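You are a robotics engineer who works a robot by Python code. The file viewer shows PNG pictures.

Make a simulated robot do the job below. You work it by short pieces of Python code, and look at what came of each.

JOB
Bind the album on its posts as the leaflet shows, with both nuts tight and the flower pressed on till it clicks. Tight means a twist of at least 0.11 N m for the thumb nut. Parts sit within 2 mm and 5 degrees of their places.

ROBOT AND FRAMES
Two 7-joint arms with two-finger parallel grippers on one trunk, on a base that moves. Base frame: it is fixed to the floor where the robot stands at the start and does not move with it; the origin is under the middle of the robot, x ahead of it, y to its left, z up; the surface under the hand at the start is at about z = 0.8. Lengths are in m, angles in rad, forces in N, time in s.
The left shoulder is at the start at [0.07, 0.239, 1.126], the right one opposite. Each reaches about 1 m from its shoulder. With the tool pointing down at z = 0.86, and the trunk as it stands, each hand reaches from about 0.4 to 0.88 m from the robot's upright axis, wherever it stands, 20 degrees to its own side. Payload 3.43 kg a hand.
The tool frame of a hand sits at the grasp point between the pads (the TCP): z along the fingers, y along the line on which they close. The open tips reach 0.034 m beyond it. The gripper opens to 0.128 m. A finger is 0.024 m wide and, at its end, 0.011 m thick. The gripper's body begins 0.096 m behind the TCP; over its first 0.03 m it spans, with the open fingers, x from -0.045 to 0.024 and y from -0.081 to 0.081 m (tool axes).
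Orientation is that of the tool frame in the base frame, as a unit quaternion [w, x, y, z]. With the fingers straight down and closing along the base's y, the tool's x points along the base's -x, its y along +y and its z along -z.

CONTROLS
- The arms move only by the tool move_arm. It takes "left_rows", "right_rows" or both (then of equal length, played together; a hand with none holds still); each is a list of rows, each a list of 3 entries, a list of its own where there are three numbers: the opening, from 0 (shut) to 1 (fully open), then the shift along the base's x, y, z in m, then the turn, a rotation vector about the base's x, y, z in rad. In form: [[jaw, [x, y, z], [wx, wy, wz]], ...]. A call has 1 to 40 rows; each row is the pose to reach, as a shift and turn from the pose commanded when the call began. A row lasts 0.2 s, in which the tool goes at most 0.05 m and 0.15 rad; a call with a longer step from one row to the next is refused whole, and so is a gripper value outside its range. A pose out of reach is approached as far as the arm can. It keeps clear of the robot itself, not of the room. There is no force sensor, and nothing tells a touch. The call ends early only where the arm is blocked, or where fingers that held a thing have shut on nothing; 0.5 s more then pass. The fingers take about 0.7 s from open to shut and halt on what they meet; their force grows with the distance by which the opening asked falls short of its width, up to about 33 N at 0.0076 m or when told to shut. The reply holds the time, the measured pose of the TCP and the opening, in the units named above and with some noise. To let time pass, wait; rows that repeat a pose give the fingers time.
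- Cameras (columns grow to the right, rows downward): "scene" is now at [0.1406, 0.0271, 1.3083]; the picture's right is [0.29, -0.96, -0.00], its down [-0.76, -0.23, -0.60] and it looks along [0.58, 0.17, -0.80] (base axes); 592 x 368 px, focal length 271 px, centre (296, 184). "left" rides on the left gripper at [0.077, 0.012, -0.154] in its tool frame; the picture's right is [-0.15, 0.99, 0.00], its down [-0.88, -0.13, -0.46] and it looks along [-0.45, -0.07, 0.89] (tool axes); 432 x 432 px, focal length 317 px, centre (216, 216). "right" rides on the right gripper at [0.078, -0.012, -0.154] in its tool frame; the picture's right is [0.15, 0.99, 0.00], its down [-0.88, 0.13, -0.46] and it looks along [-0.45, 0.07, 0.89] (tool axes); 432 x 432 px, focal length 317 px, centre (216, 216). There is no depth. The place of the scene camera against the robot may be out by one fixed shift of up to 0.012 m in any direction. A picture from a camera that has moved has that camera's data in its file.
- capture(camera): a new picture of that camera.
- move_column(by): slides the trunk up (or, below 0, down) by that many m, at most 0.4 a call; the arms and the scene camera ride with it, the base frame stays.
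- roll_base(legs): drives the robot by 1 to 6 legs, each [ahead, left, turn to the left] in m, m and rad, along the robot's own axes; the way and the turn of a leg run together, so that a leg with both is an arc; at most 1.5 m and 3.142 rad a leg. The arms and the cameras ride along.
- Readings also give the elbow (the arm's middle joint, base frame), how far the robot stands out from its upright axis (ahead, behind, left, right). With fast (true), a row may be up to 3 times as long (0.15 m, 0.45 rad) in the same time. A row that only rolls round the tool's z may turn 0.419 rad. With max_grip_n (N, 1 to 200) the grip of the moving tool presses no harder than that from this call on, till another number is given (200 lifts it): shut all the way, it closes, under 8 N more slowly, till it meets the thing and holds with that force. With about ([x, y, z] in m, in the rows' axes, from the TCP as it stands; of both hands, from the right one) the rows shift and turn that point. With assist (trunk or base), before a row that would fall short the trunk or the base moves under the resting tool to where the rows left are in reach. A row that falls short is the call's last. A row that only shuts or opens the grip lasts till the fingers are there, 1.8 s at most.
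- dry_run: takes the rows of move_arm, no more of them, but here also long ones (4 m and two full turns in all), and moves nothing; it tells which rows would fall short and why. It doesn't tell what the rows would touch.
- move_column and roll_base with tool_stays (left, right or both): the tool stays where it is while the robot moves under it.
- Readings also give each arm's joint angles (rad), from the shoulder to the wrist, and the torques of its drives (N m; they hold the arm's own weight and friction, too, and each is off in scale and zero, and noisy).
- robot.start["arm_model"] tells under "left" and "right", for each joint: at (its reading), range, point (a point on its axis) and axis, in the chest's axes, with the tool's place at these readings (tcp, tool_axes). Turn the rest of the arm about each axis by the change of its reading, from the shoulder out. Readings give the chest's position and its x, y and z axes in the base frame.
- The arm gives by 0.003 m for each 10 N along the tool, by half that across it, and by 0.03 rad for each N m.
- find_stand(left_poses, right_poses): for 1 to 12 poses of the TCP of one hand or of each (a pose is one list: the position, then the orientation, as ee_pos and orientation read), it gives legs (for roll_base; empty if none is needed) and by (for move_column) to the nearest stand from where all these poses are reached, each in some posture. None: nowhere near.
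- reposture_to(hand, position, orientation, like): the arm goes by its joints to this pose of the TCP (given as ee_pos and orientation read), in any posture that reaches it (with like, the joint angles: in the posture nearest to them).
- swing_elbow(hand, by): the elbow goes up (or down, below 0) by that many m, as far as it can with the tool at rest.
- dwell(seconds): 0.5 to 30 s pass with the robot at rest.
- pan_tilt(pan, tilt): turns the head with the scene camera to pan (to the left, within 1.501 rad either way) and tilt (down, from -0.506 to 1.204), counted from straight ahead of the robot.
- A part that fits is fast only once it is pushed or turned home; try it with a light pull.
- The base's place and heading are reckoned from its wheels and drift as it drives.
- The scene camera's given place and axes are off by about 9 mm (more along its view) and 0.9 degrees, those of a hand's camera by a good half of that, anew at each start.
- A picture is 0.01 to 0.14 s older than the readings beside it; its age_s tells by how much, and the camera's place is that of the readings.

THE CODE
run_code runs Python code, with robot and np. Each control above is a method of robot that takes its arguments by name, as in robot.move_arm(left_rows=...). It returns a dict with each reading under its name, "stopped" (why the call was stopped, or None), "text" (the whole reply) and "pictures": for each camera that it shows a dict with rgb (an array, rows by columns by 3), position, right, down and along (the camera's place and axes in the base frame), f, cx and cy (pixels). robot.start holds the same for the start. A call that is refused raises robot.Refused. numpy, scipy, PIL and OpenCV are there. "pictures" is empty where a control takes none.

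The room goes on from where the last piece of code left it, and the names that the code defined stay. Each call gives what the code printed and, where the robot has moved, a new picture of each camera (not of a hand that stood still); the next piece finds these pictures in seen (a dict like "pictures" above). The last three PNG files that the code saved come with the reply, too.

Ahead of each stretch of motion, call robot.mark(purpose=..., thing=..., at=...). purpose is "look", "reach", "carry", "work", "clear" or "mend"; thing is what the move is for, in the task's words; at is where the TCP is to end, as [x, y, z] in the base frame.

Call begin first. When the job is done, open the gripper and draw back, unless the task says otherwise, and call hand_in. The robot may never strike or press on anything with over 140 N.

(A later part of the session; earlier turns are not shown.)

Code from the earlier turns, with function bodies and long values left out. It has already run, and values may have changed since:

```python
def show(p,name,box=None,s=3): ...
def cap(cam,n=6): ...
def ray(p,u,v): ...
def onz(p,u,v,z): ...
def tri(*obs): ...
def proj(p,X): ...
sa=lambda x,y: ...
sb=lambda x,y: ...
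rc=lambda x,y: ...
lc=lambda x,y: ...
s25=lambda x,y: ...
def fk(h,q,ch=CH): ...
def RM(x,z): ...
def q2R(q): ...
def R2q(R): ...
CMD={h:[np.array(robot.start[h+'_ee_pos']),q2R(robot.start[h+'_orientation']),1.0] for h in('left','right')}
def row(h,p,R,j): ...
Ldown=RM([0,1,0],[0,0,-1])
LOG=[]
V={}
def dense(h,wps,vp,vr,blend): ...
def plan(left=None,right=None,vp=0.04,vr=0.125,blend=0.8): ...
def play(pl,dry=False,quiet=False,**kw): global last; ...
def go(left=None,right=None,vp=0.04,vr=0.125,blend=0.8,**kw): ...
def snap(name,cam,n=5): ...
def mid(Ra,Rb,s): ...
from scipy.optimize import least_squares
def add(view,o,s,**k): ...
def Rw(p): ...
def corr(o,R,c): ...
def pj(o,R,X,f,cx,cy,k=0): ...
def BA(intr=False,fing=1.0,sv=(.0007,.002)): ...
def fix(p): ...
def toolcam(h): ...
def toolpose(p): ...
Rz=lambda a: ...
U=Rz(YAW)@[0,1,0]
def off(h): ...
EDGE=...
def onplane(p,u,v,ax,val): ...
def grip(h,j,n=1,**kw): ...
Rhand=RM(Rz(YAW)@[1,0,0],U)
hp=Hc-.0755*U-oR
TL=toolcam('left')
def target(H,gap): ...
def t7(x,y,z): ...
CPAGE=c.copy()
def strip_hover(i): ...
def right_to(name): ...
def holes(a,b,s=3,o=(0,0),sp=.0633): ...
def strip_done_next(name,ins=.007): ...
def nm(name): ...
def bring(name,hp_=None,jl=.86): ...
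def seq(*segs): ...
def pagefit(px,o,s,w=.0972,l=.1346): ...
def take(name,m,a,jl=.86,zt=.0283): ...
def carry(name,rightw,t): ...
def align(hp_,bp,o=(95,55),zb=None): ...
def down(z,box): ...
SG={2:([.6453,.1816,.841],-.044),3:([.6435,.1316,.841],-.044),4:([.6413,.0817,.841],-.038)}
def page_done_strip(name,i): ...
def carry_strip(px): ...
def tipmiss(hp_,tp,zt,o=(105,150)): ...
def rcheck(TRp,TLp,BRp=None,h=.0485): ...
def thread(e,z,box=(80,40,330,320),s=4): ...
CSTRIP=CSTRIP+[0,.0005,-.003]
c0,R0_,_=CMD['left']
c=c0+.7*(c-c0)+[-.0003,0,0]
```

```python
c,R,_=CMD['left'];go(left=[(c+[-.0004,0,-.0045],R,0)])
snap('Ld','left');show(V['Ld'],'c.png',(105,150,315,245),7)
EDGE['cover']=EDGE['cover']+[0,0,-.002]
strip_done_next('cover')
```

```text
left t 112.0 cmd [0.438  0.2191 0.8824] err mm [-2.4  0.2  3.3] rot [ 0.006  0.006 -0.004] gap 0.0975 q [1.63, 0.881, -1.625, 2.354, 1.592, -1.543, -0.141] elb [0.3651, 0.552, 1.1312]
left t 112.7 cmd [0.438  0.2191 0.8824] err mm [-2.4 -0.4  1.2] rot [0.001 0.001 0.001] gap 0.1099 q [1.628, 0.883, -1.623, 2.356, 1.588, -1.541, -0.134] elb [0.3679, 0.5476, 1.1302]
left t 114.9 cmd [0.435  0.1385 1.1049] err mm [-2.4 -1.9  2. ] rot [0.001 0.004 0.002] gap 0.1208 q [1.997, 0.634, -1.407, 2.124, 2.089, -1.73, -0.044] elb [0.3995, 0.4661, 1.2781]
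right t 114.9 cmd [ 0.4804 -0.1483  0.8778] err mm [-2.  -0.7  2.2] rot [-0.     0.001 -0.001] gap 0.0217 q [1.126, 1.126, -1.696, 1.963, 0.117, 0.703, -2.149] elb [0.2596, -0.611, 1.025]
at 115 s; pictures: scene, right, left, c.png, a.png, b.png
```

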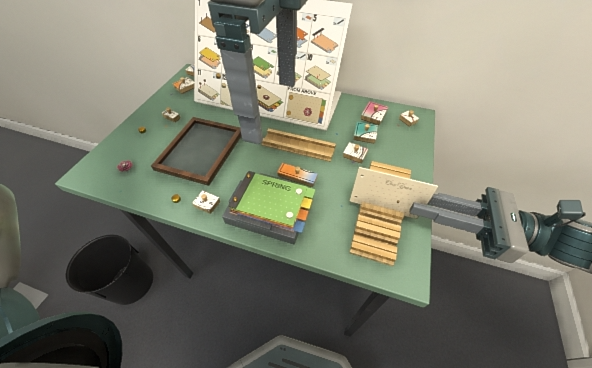

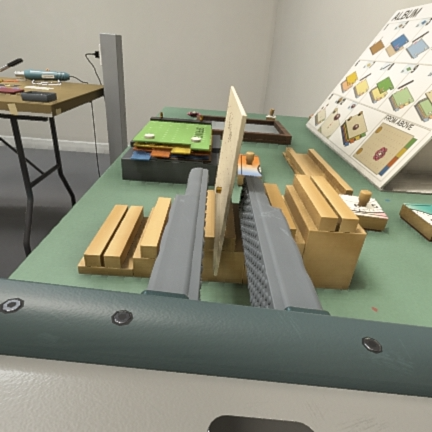

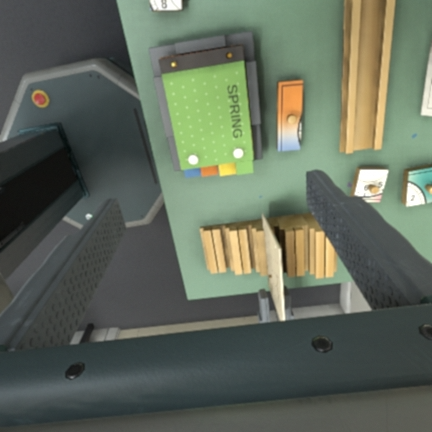

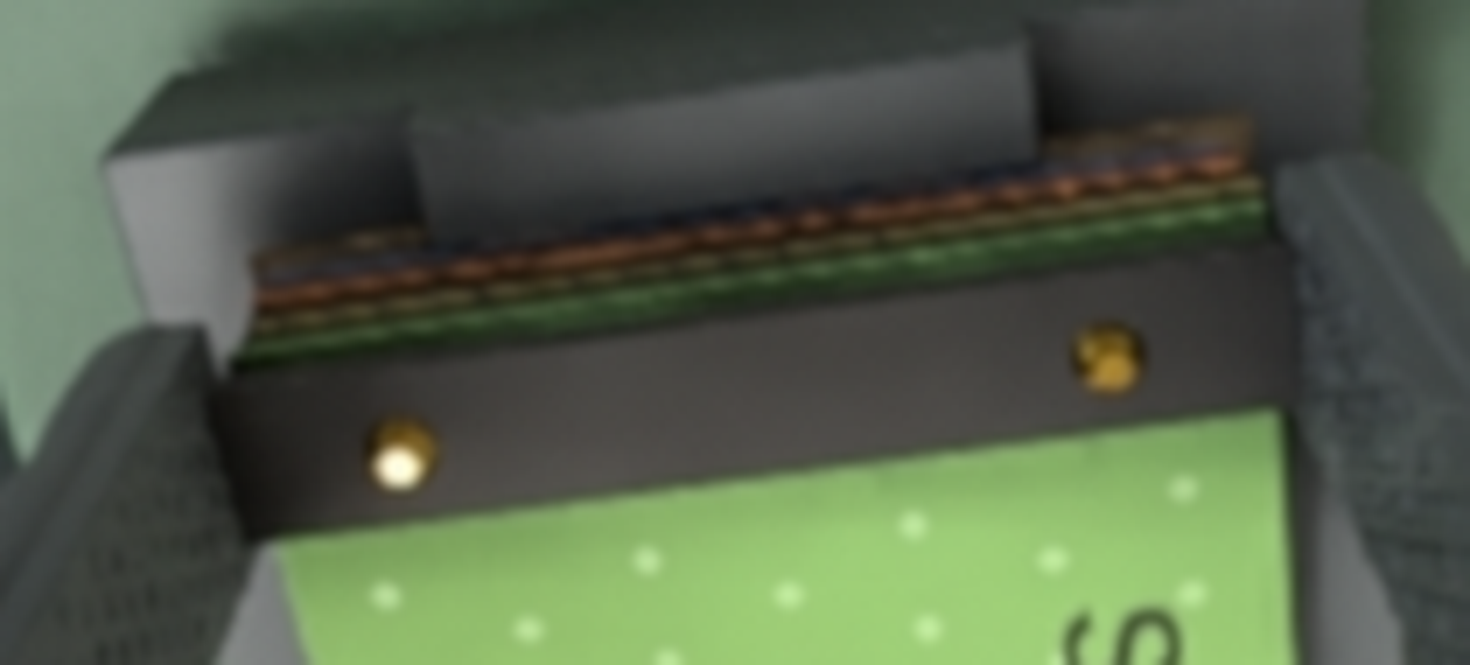

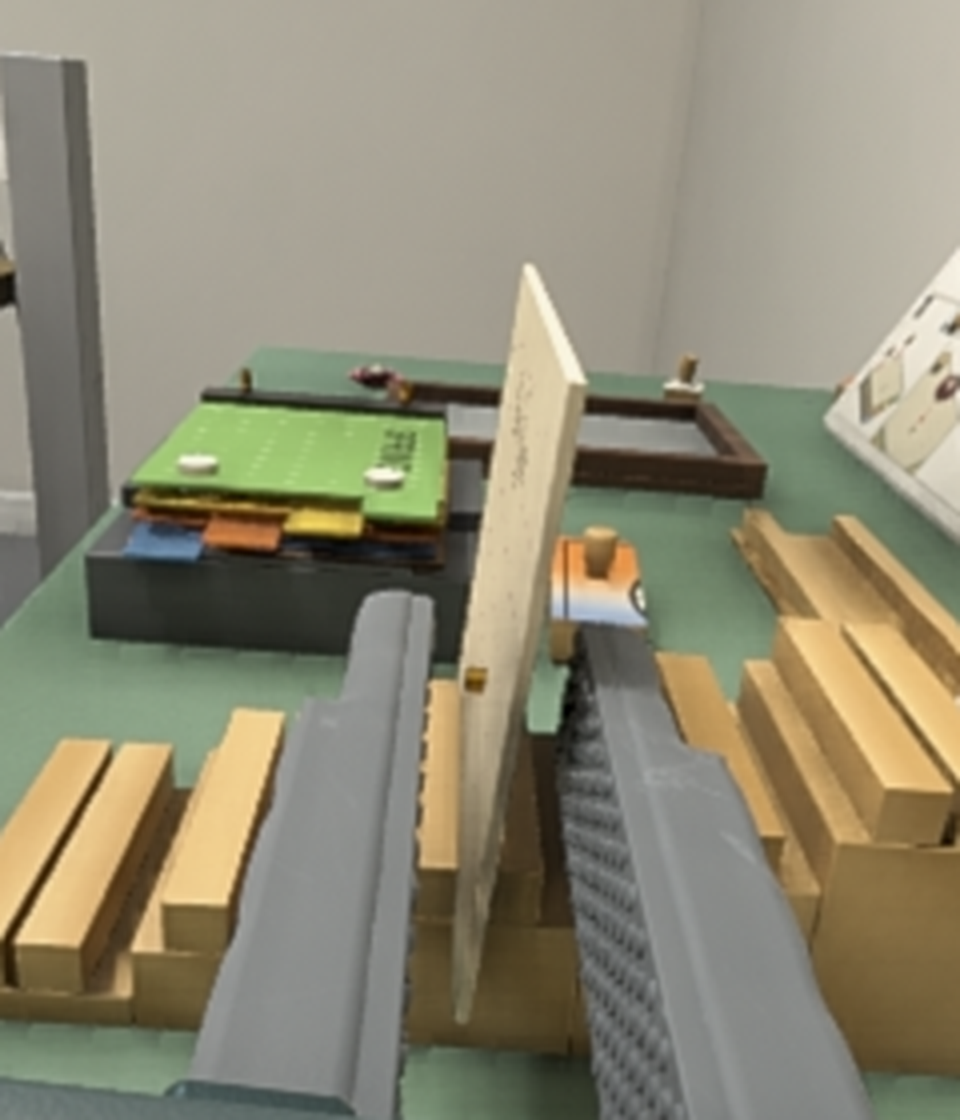

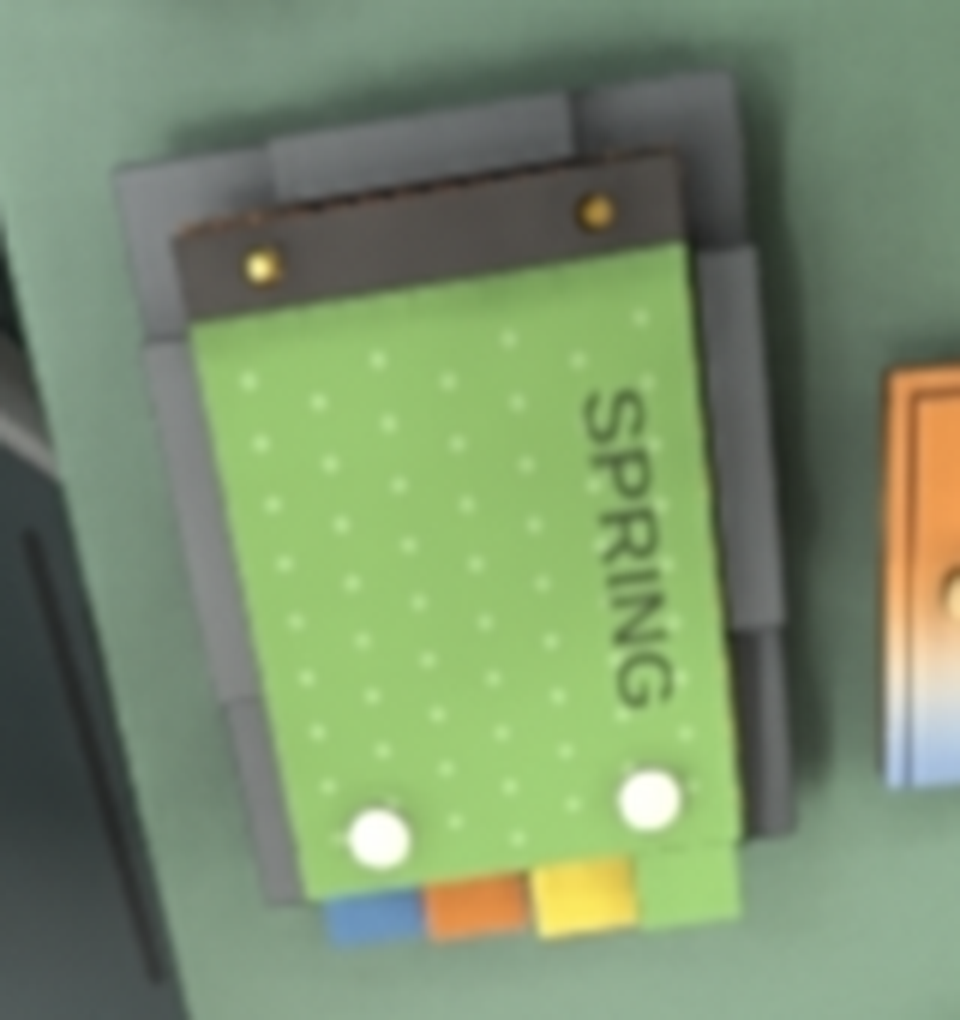

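```python
rcheck((577,381),(527,265),(460,1020),h=.05)
bring('cover',hp-.001*U+[-.002,0,0])
```

```text
[0.05   0.0026 0.0174] [0.05   0.0026 0.1684] [-0.05    0.0016  0.0096]
right t 115.9 cmd [ 0.4804 -0.1483  0.8778] err mm [ 0.4 -2.   0.9] rot [0.002 0.001 0.001] gap 0.0013 q [1.124, 1.126, -1.695, 1.96, 0.117, 0.707, -2.149] elb [0.2596, -0.611, 1.025]
right t 120.7 cmd [0.4302 0.0641 1.029 ] err mm [-0.8 -0.8  1.3] rot [-0.    -0.     0.003] gap 0.0017 q [1.248, 0.756, -1.48, 2.353, 0.763, -0.082, -1.026] elb [0.3851, -0.5072, 1.0164]
at 121 s; pictures: scene, right, a.png, b.png
```

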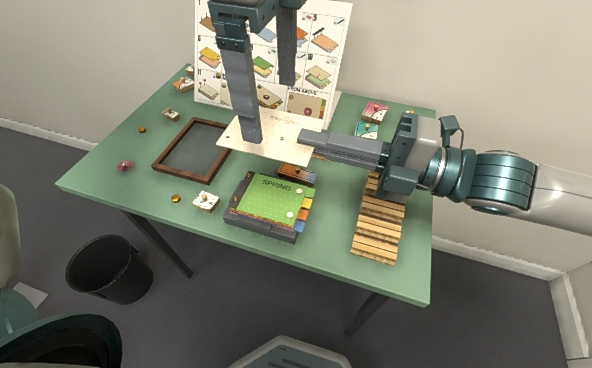

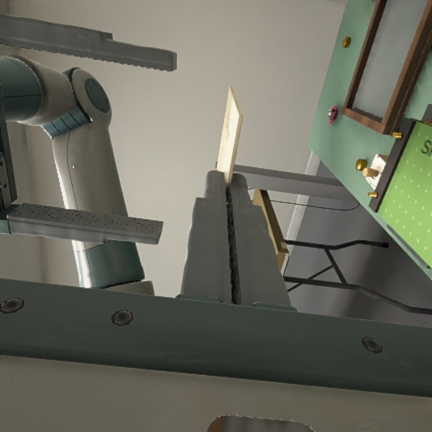

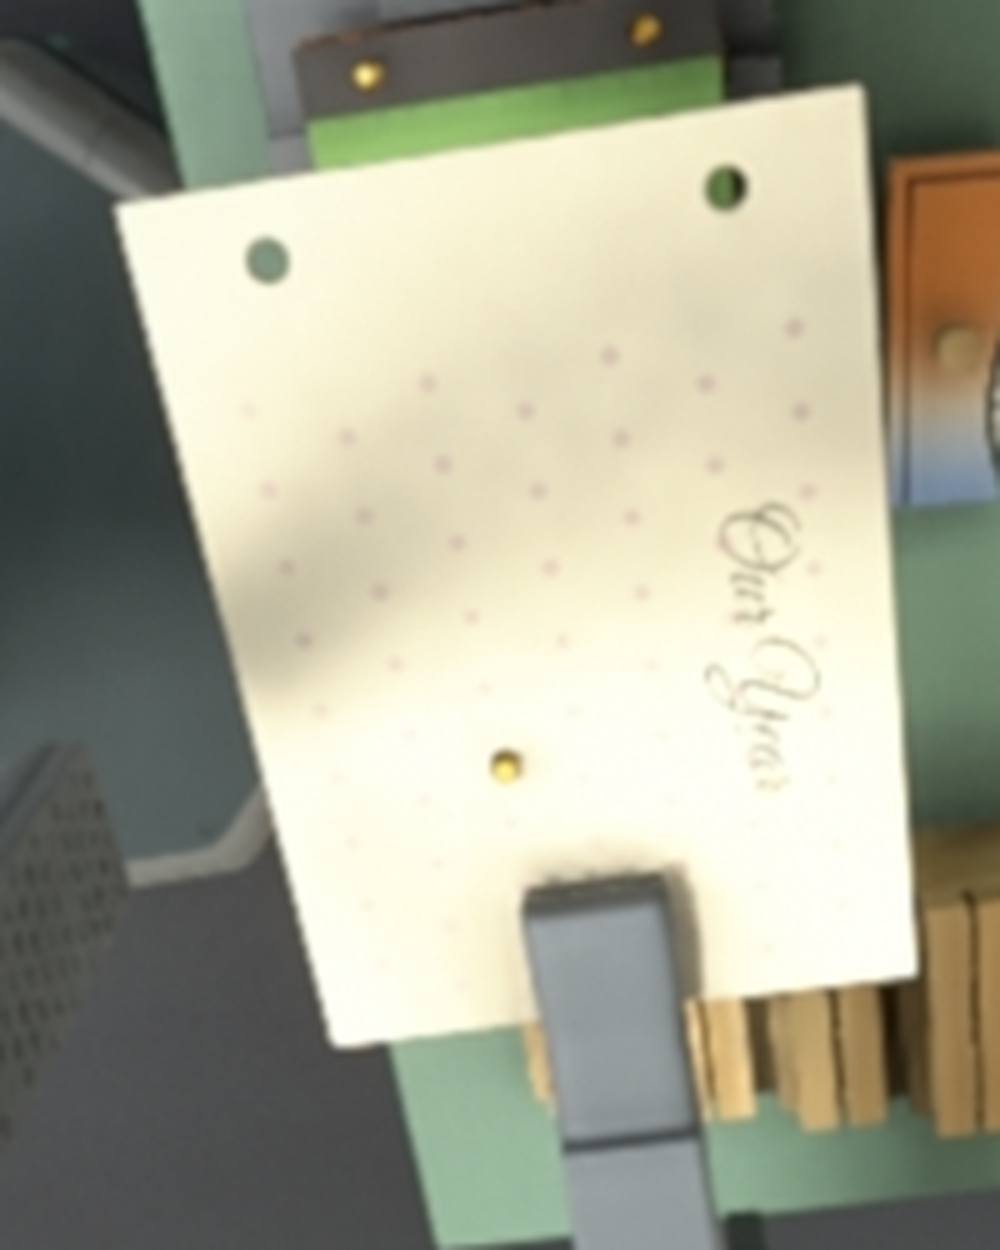

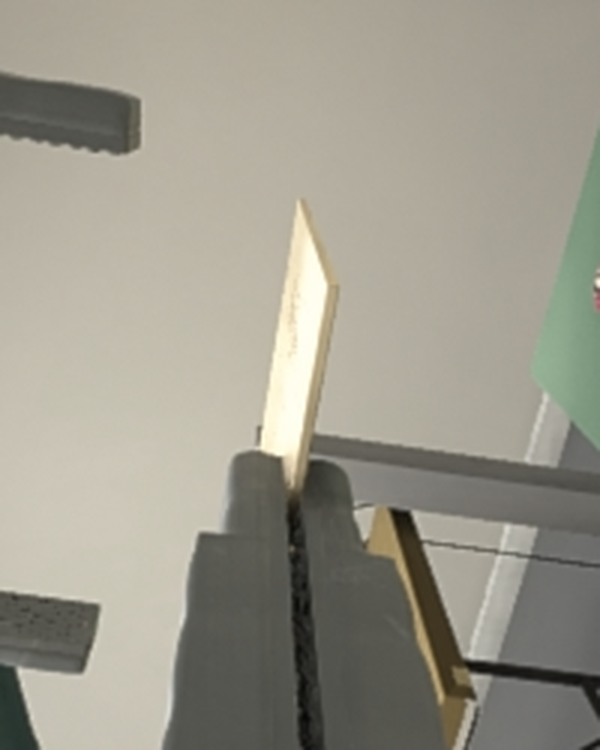

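```python
m,a=pagefit([(114,204),(864,84),(917,975),(333,1050)],(100,50),5,w=.1012,l=.1386)
Hh=holes((267,260),(726,188),5,(100,50));print(Hh, onz(TL,100+506/5,50+766/5,Hh[0,2]-.003)-Hh.mean(0))
take('cover',m,a,jl=.89,zt=.0268)
carry('cover',[([.43,-.01,.955],Rhand,.17)],CPAGE+[.0005,.0007,.0005])
show(V['Ro_cover'],'b.png',(230,70,432,280),5)
```

```text
[ 0.002  -0.0003  0.0754] [0.1009 0.1386 0.1013 0.1387] 0.003373227683826553
[[ 0.0613 -0.032   0.0762]
 [ 0.0611  0.0313  0.0762]] [-0.0787 -0.0117 -0.003 ]
to [0.4348 0.1405 1.0563]
left t 121.6 cmd [0.4348 0.1405 1.0563] err mm [-1.8 -0.3  2.2] rot [ 0.003  0.003 -0.003] gap 0.1137 q [1.93, 0.654, -1.454, 2.206, 2.002, -1.665, -0.024] elb [0.4085, 0.4732, 1.2512]
left t 122.8 cmd [0.4348 0.1405 1.0563] err mm [-1.2 -0.6  1.6] rot [ 0.004 -0.001 -0.004] gap 0.1013 q [1.932, 0.653, -1.454, 2.206, 1.998, -1.667, -0.023] elb [0.4085, 0.4732, 1.2512]
right t 125.8 cmd [ 0.43  -0.01   0.955] err mm [ 0.3 -3.8  2.8] rot [ 0.001 -0.     0.   ] gap 0.0218 q [1.325, 0.937, -1.805, 2.295, 0.698, 0.243, -1.117] elb [0.3389, -0.5681, 1.0429]
left t 125.8 cmd [0.4355 0.1596 0.8969] err mm [-0.8  0.5  2.3] rot [ 0.004 -0.001 -0.002] gap 0.1013 q [1.674, 0.717, -1.635, 2.339, 1.623, -1.524, 0.005] elb [0.4113, 0.4948, 1.1538]
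[0.4333 0.1601 0.9   ]
at 126 s; pictures: scene, right, left, a.png, b.png
```

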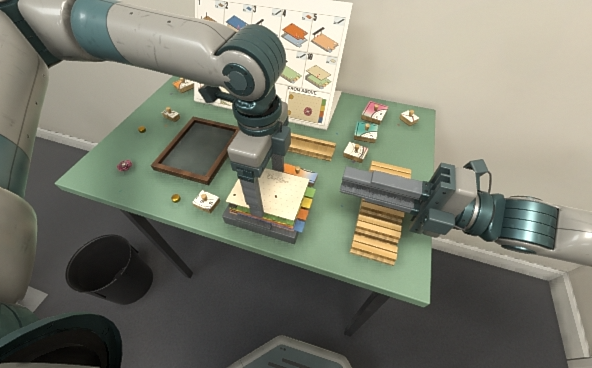

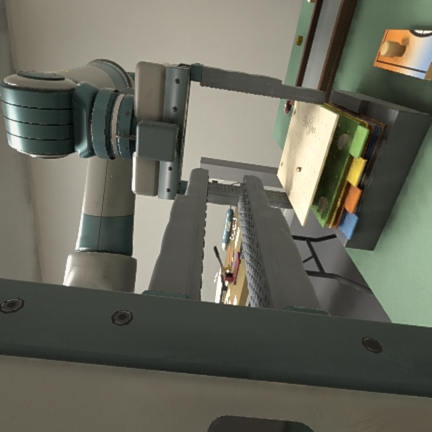

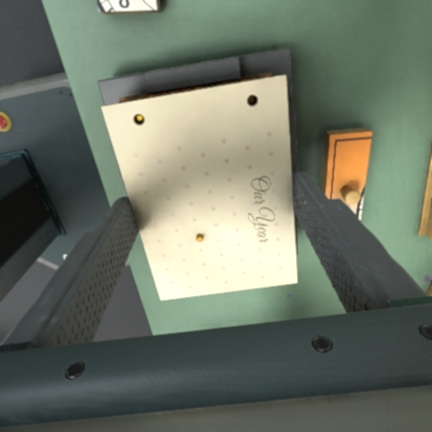

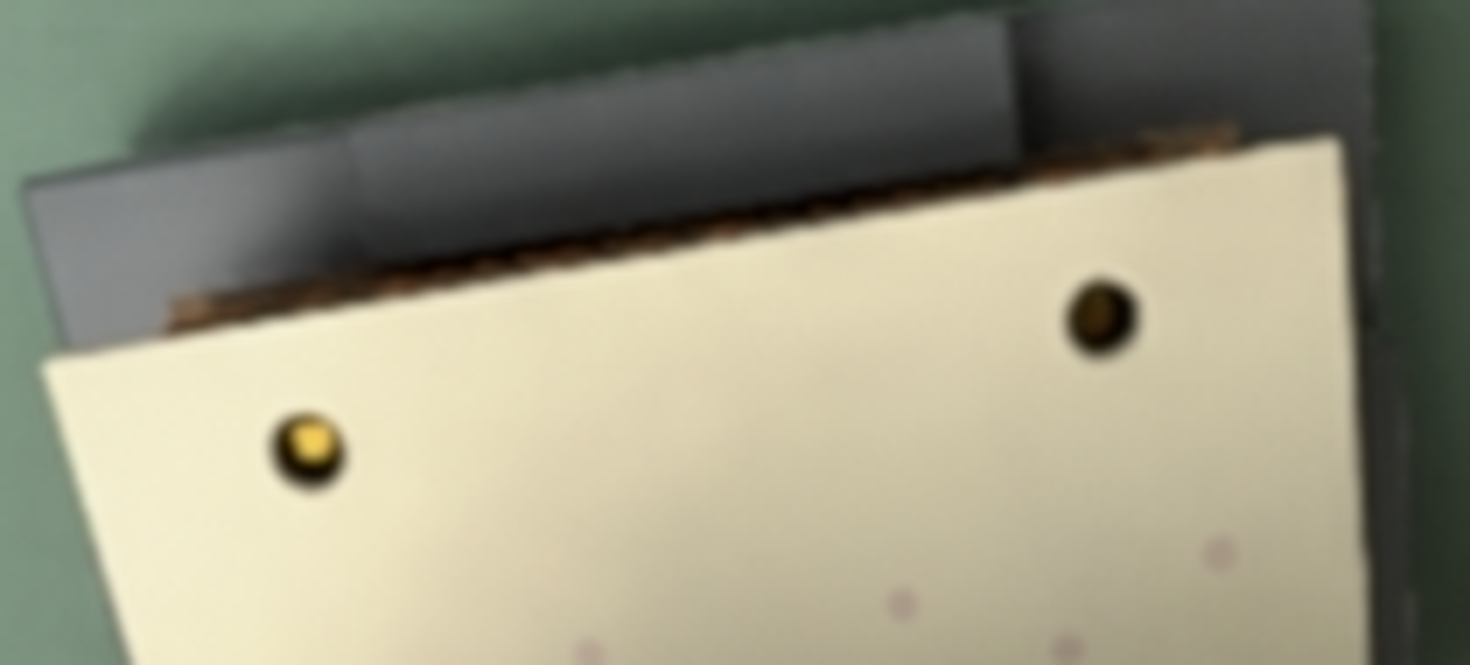

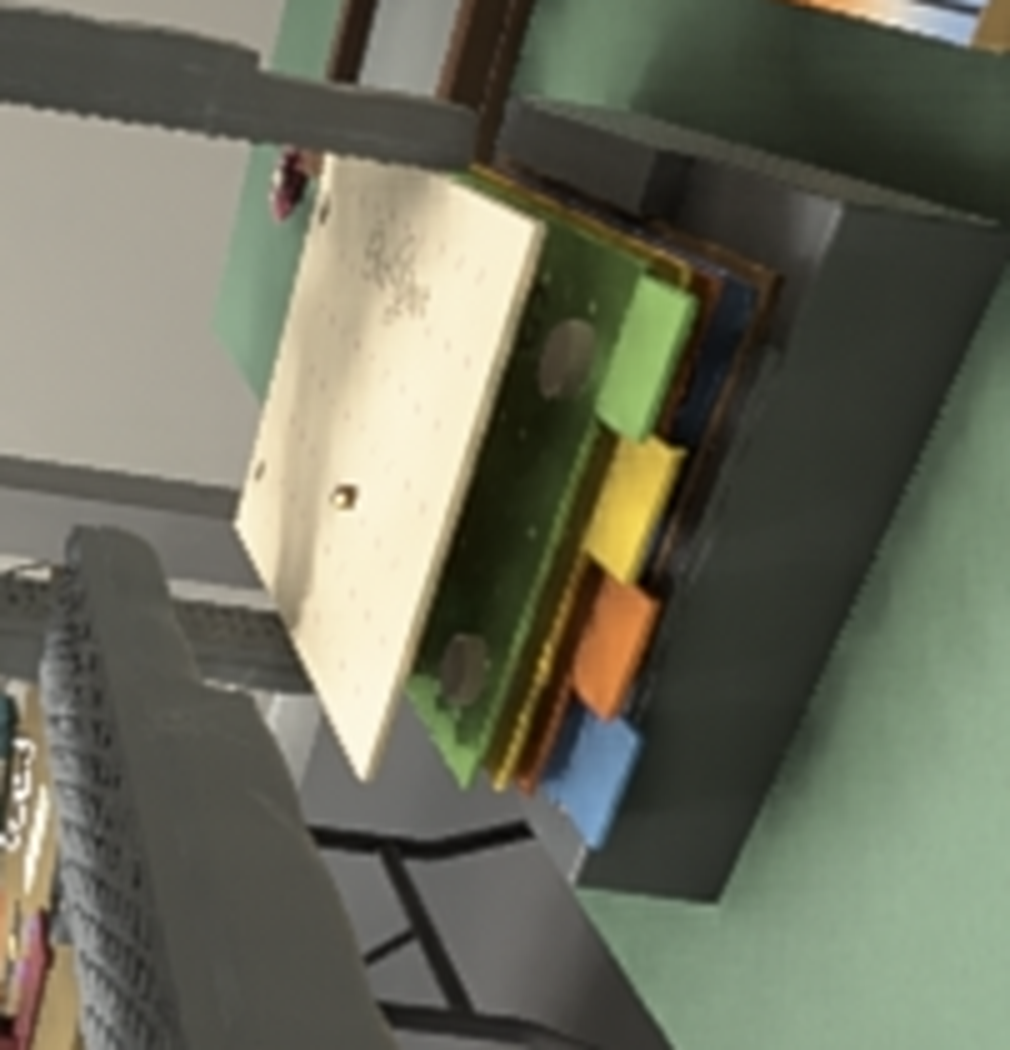

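```python
e=tipmiss([(308,451),(1102,319)],[(312,441),(1095,315)],.035,o=(95,55))
thread(e*.8,.8835)
snap('Rs','right');show(V['Rs'],'b.png',(230,70,432,280),5)
```

```text
tip miss [[-0.2289 -1.1873  6.8745]
 [-0.5493  0.1498  6.8745]]
left t 127.0 cmd [0.4351 0.1593 0.8835] err mm [-0.4 -1.2  2.9] rot [ 0.006 -0.003 -0.002] gap 0.1013 q [1.649, 0.712, -1.649, 2.34, 1.59, -1.515, 0.01] elb [0.4179, 0.4953, 1.1428]
at 127 s; pictures: scene, left, a.png, b.png
```

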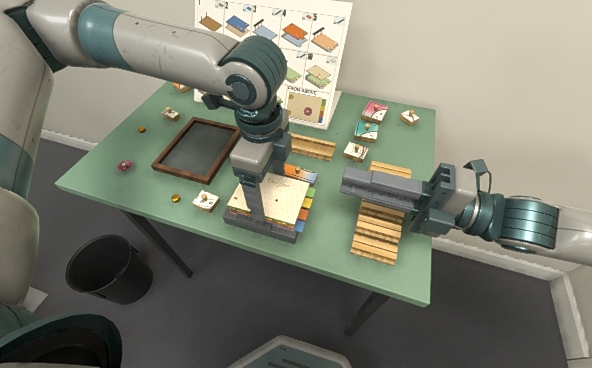

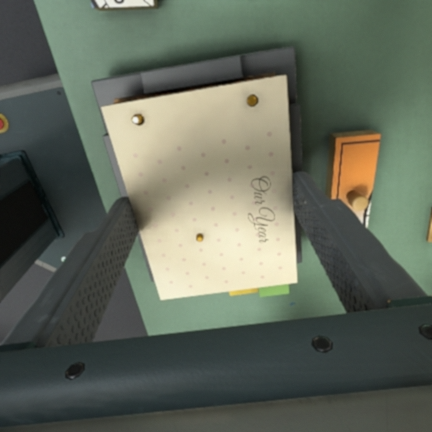

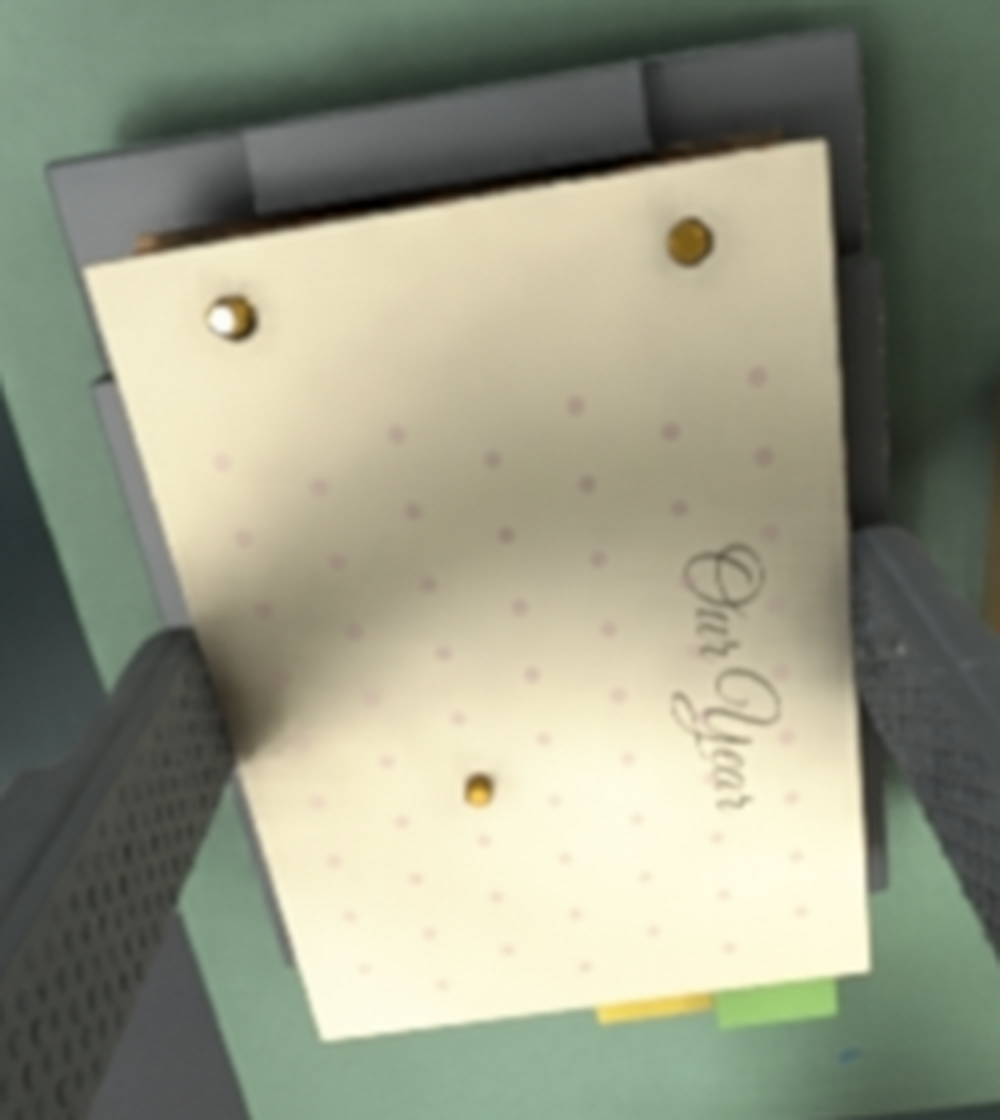

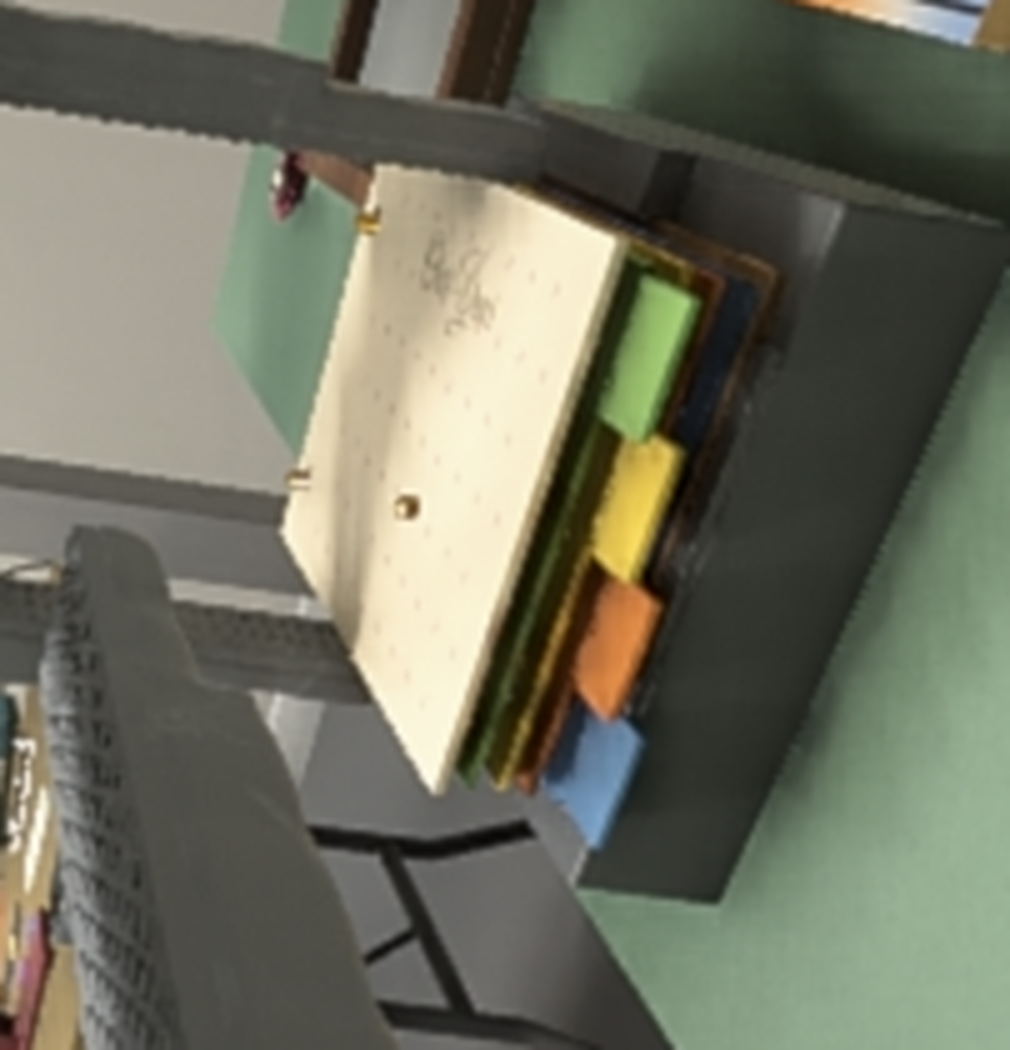

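```python
V['Lcover']=V['Ld']
c,R,_=CMD['left']
robot.mark(purpose='clear',thing='front cover',at=(c+[0,0,.04]).tolist())
grip('left',.89)
oL=np.array([-.0025,-.001,.0025])
n1=np.array([.3987,.3734,.8360])-oL;Rn=Rz(1.4)@Ldown
robot.mark(purpose='reach',thing='thumb nut',at=n1.tolist())
pl=plan(left=[([c[0],c[1],.93],R,.89),([n1[0],n1[1],.91],Rz(1.15)@Ldown,.35),(n1+[0,0,.022],Rn,.28)],blend=.6)
print(play(pl,dry=True));r=play(pl)
snap('Ln1','left',8);show(V['Ln1'],'a.png',(150,130,290,250),9);print(toolpose(V['Ln1'])[0])
snap('Rcov','right',10);show(V['Rcov'],'b.png',(270,90,380,240),8)
print([l[1]['left_joint torques'][6] for l in LOG])
```

```text
left t 127.6 cmd [0.4351 0.1593 0.8835] err mm [-1.2 -1.6  2.1] rot [ 0.006 -0.    -0.005] gap 0.1142 q [1.649, 0.71, -1.649, 2.339, 1.592, -1.517, 0.01] elb [0.4148, 0.4941, 1.1433]
every row is in reach
left t 131.8 cmd [0.4012 0.3744 0.8555] err mm [-3.3 -1.   2.9] rot [-0.002  0.002 -0.001] gap 0.0363 q [1.641, 1.337, -1.737, 2.388, 1.511, -1.491, 0.878] elb [0.199, 0.653, 1.1223]
[0.3986 0.3739 0.8576]
[0.44, 0.45, 0.42, 0.51, 0.48, 0.41, 0.55, 0.44, 0.51, 0.55, 0.53, 0.5, 0.42, 0.63, 0.49, 0.43, 0.49, 0.45, 0.46, 0.47, 0.49, 0.39, 0.48, 0.54, 0.47, 0.51, 0.46, 0.52, 0.45, 0.5, 0.52, 0.45, 0.47, 0.53, 0.58, 0.42, 0.5, 0.49, 0.44, 0.51, 0.5, 0.55, 0.52, 0.51, 0.46, 0.51, 0.53, 0.48, 0.5, 0.48, 0.41, 0.46, 0.55, 0.51, 0.6, 0.55, 0.47, 0.52, 0.52, 0.54, 0.57, 0.44, 0.49, 0.51, 0.47, 0.51, 0.41, 0.51, 0.49, 0.53]
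at 132 s; pictures: scene, left, a.png, b.png
```

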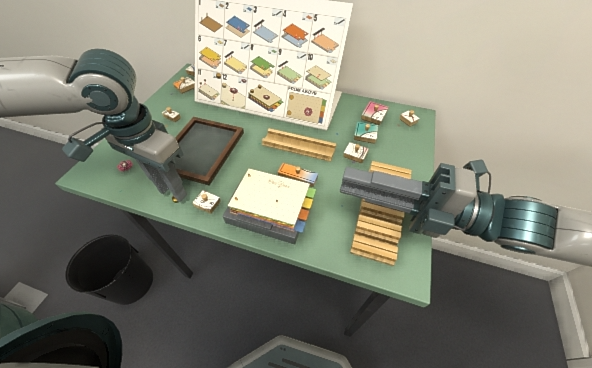

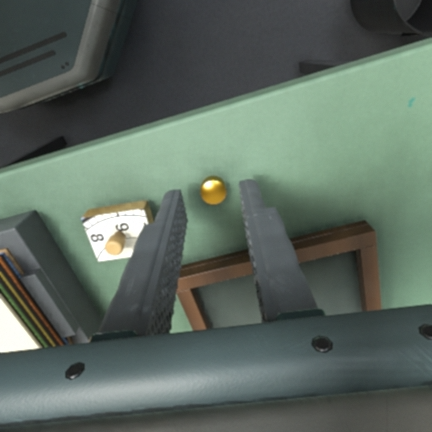

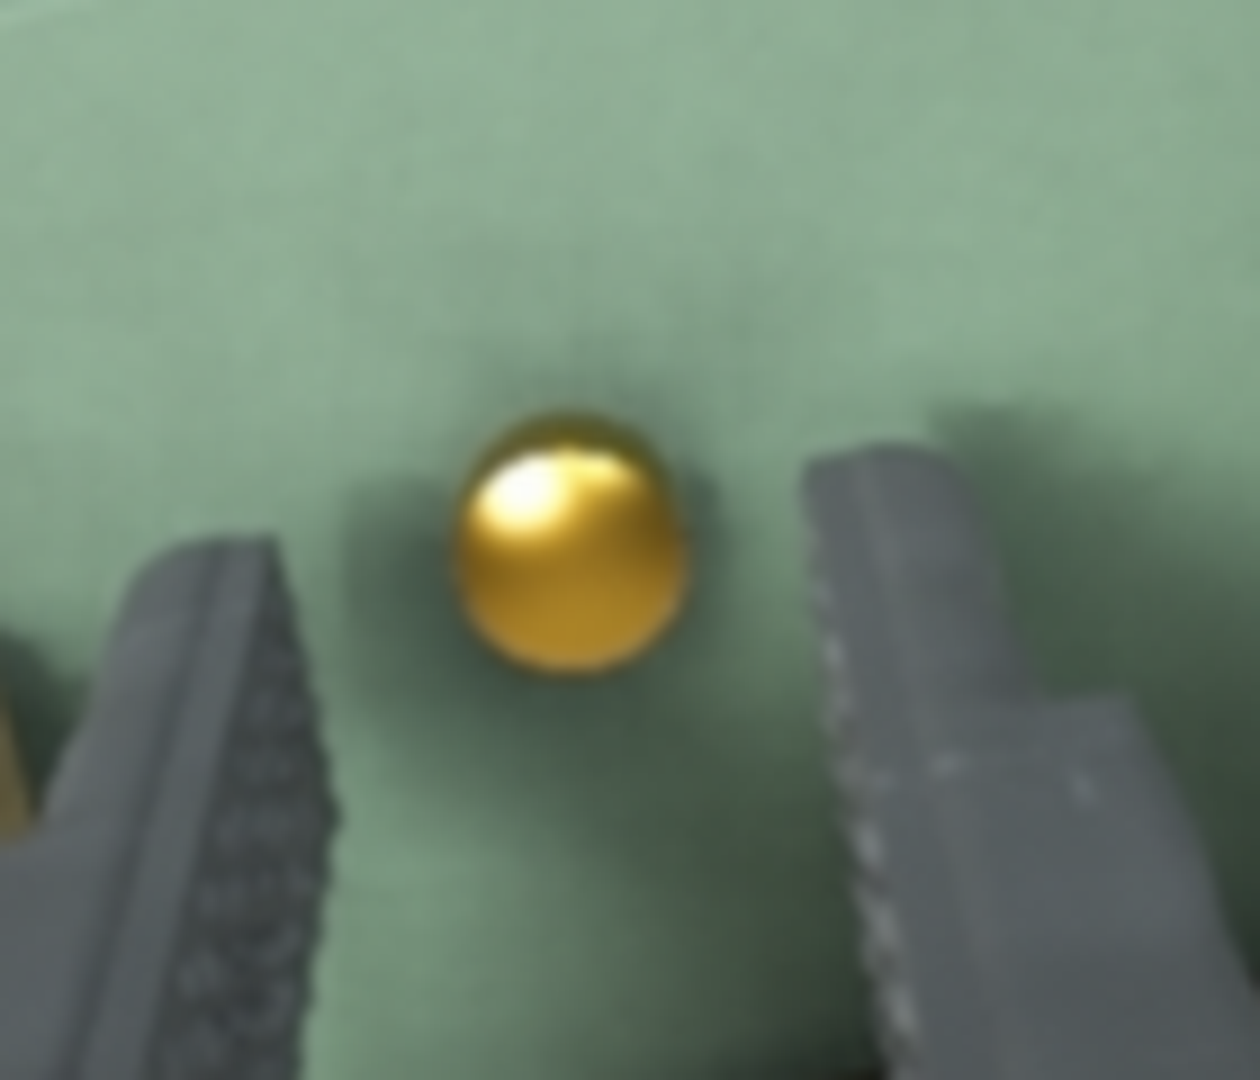

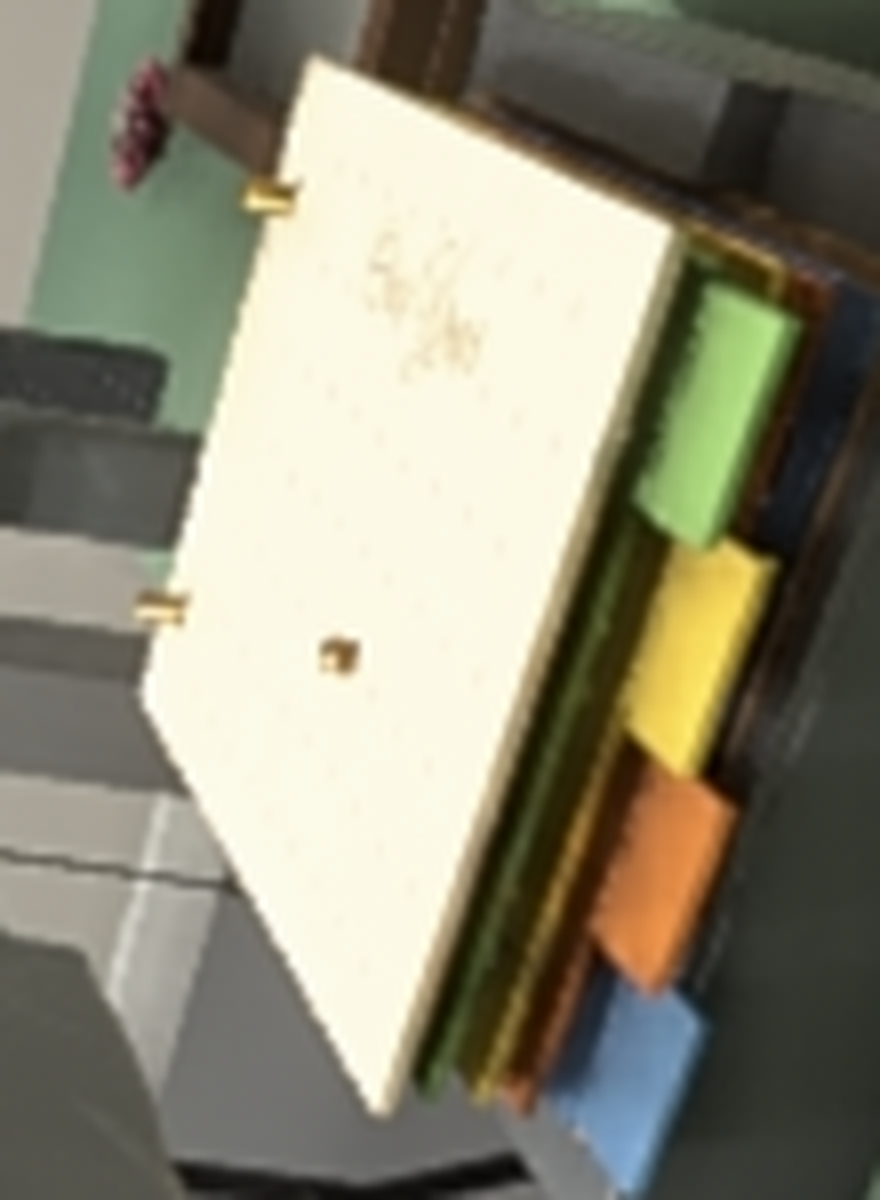

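```python
def circ(px,z,o=(150,130),s=9,r=None):
    Q=np.array([onz(TL,o[0]+u/s,o[1]+v/s,z)[:2] for u,v in px])
    f=lambda x:(np.linalg.norm(Q-x[:2],axis=1)-(x[2] if r is None else r))*1e3
    return least_squares(f,np.r_[Q.mean(0),.009]).x
top=[(452,565),(690,550),(575,677),(570,445),(487,643),(660,637),(480,485),(655,475)]
print(circ(top,.0505),onz(TL,150+565/9,130+410/9,.058))
add('Ln1',(150,130),9,nut1=(571,560));add('Ln1',(0,0),1,knob9=(114.3,246),frNL=(374,231))
for v in('L0','L1','S0','S2','R1','R4'): pass
print(tri((fix(V['Ln1']),150+571/9,130+560/9),(fix(V['L0']),694/3,201/3),(fix(V['L1']),90+621/4,32/4)))
print('table dot',tri((fix(V['Ln1']),410.5,102.5),(fix(V['L0']),1001/3,113/3)))
show(V['R4'],'a.png',(345,150,385,185),25);show(V['R1'],'b.png',(345,35,425,70),15)
```

```text
[-0.0006  0.0002  0.0095] [0.0091 0.0011 0.058 ]
(array([0.3986, 0.3739, 0.8078]), [0.1, 0.3, 0.4])
table dot (array([0.3845, 0.5142, 0.7952]), [0.5, 0.5])
at 132 s; pictures: a.png, b.png
```

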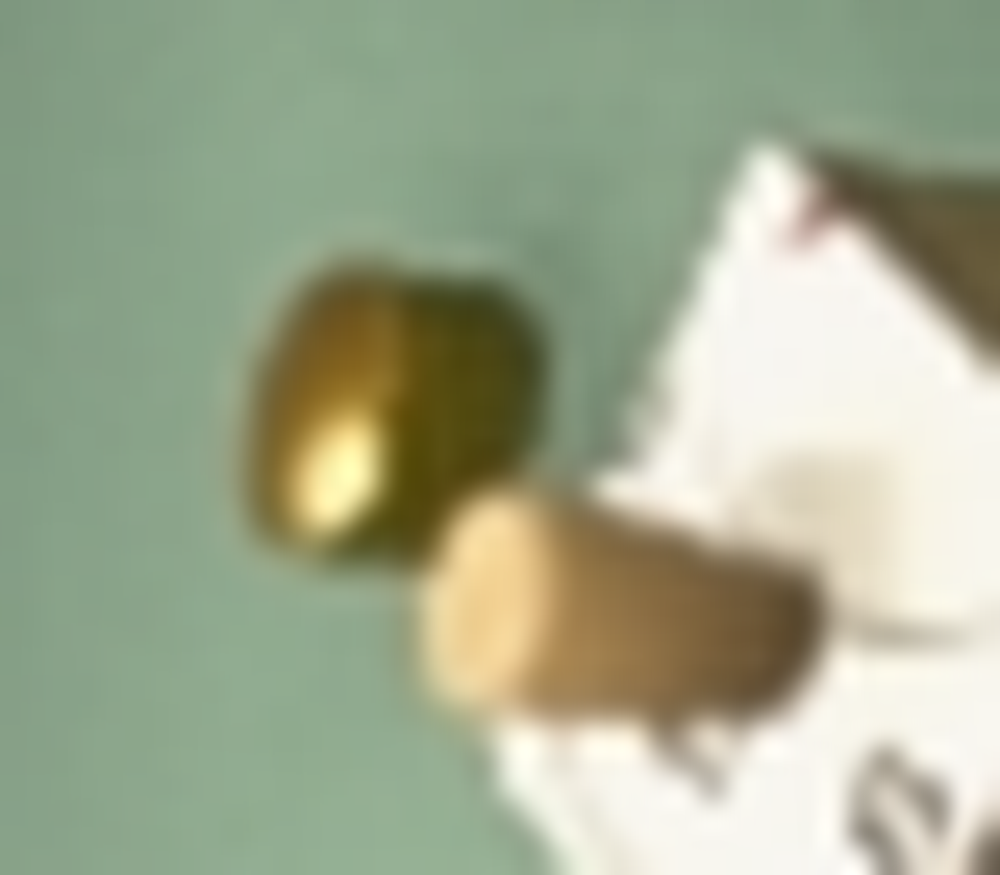

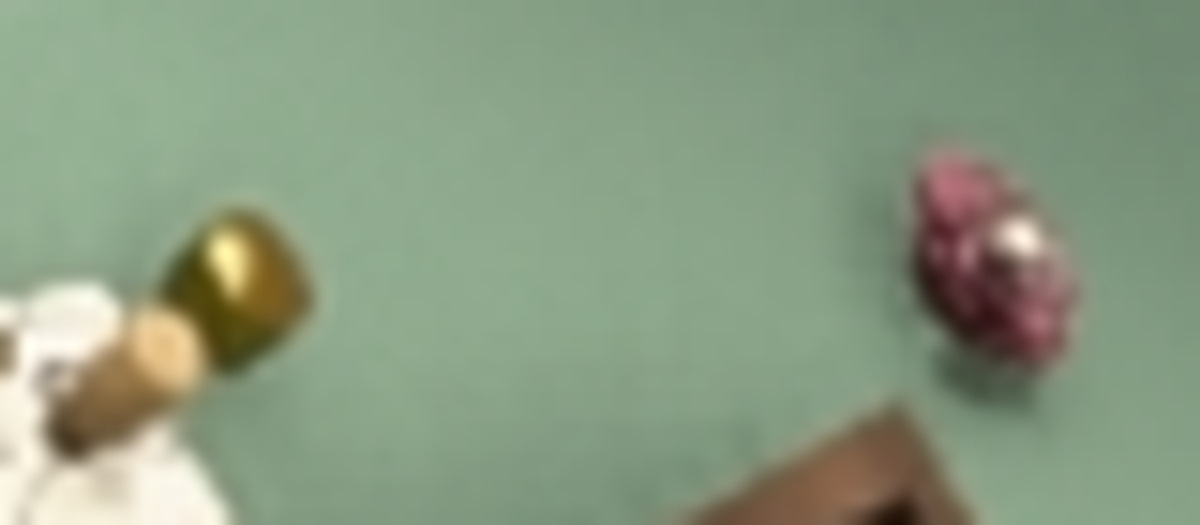

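```python
c,R,_=CMD['left'];g=c+R@[-.0005,.0006,.022]
go(left=[(g,R,.24)],vp=.008)
snap('Ln1b','left',8);show(V['Ln1b'],'b.png',(150,130,290,250),9)
r=grip('left',0,max_grip_n=10)
snap('Ln1c','left',8);show(V['Ln1c'],'a.png',(150,130,290,250),9);print(toolpose(V['Ln1c'])[0],r['left_joint torques'],LOG[-3][1]['left_joint torques'])
```

```text
left t 133.3 cmd [0.4018 0.3749 0.8335] err mm [-2.9 -1.3  2.2] rot [-0.004  0.004 -0.003] gap 0.0303 q [1.59, 1.33, -1.758, 2.375, 1.456, -1.45, 0.88] elb [0.2044, 0.6488, 1.1182]
left t 134.8 cmd [0.4018 0.3749 0.8335] err mm [-3.1 -1.8  2.3] rot [-0.004  0.    -0.001] gap 0.0171 q [1.588, 1.33, -1.756, 2.379, 1.452, -1.45, 0.883] elb [0.2037, 0.6476, 1.1191]
[0.3982 0.3734 0.8364] [9.73, 0.02, 7.56, -1.87, -0.01, 0.12, 0.39] [9.87, -1.81, 7.54, -1.74, 0.01, 0.04, 0.53]
at 135 s; pictures: scene, left, b.png, a.png
```

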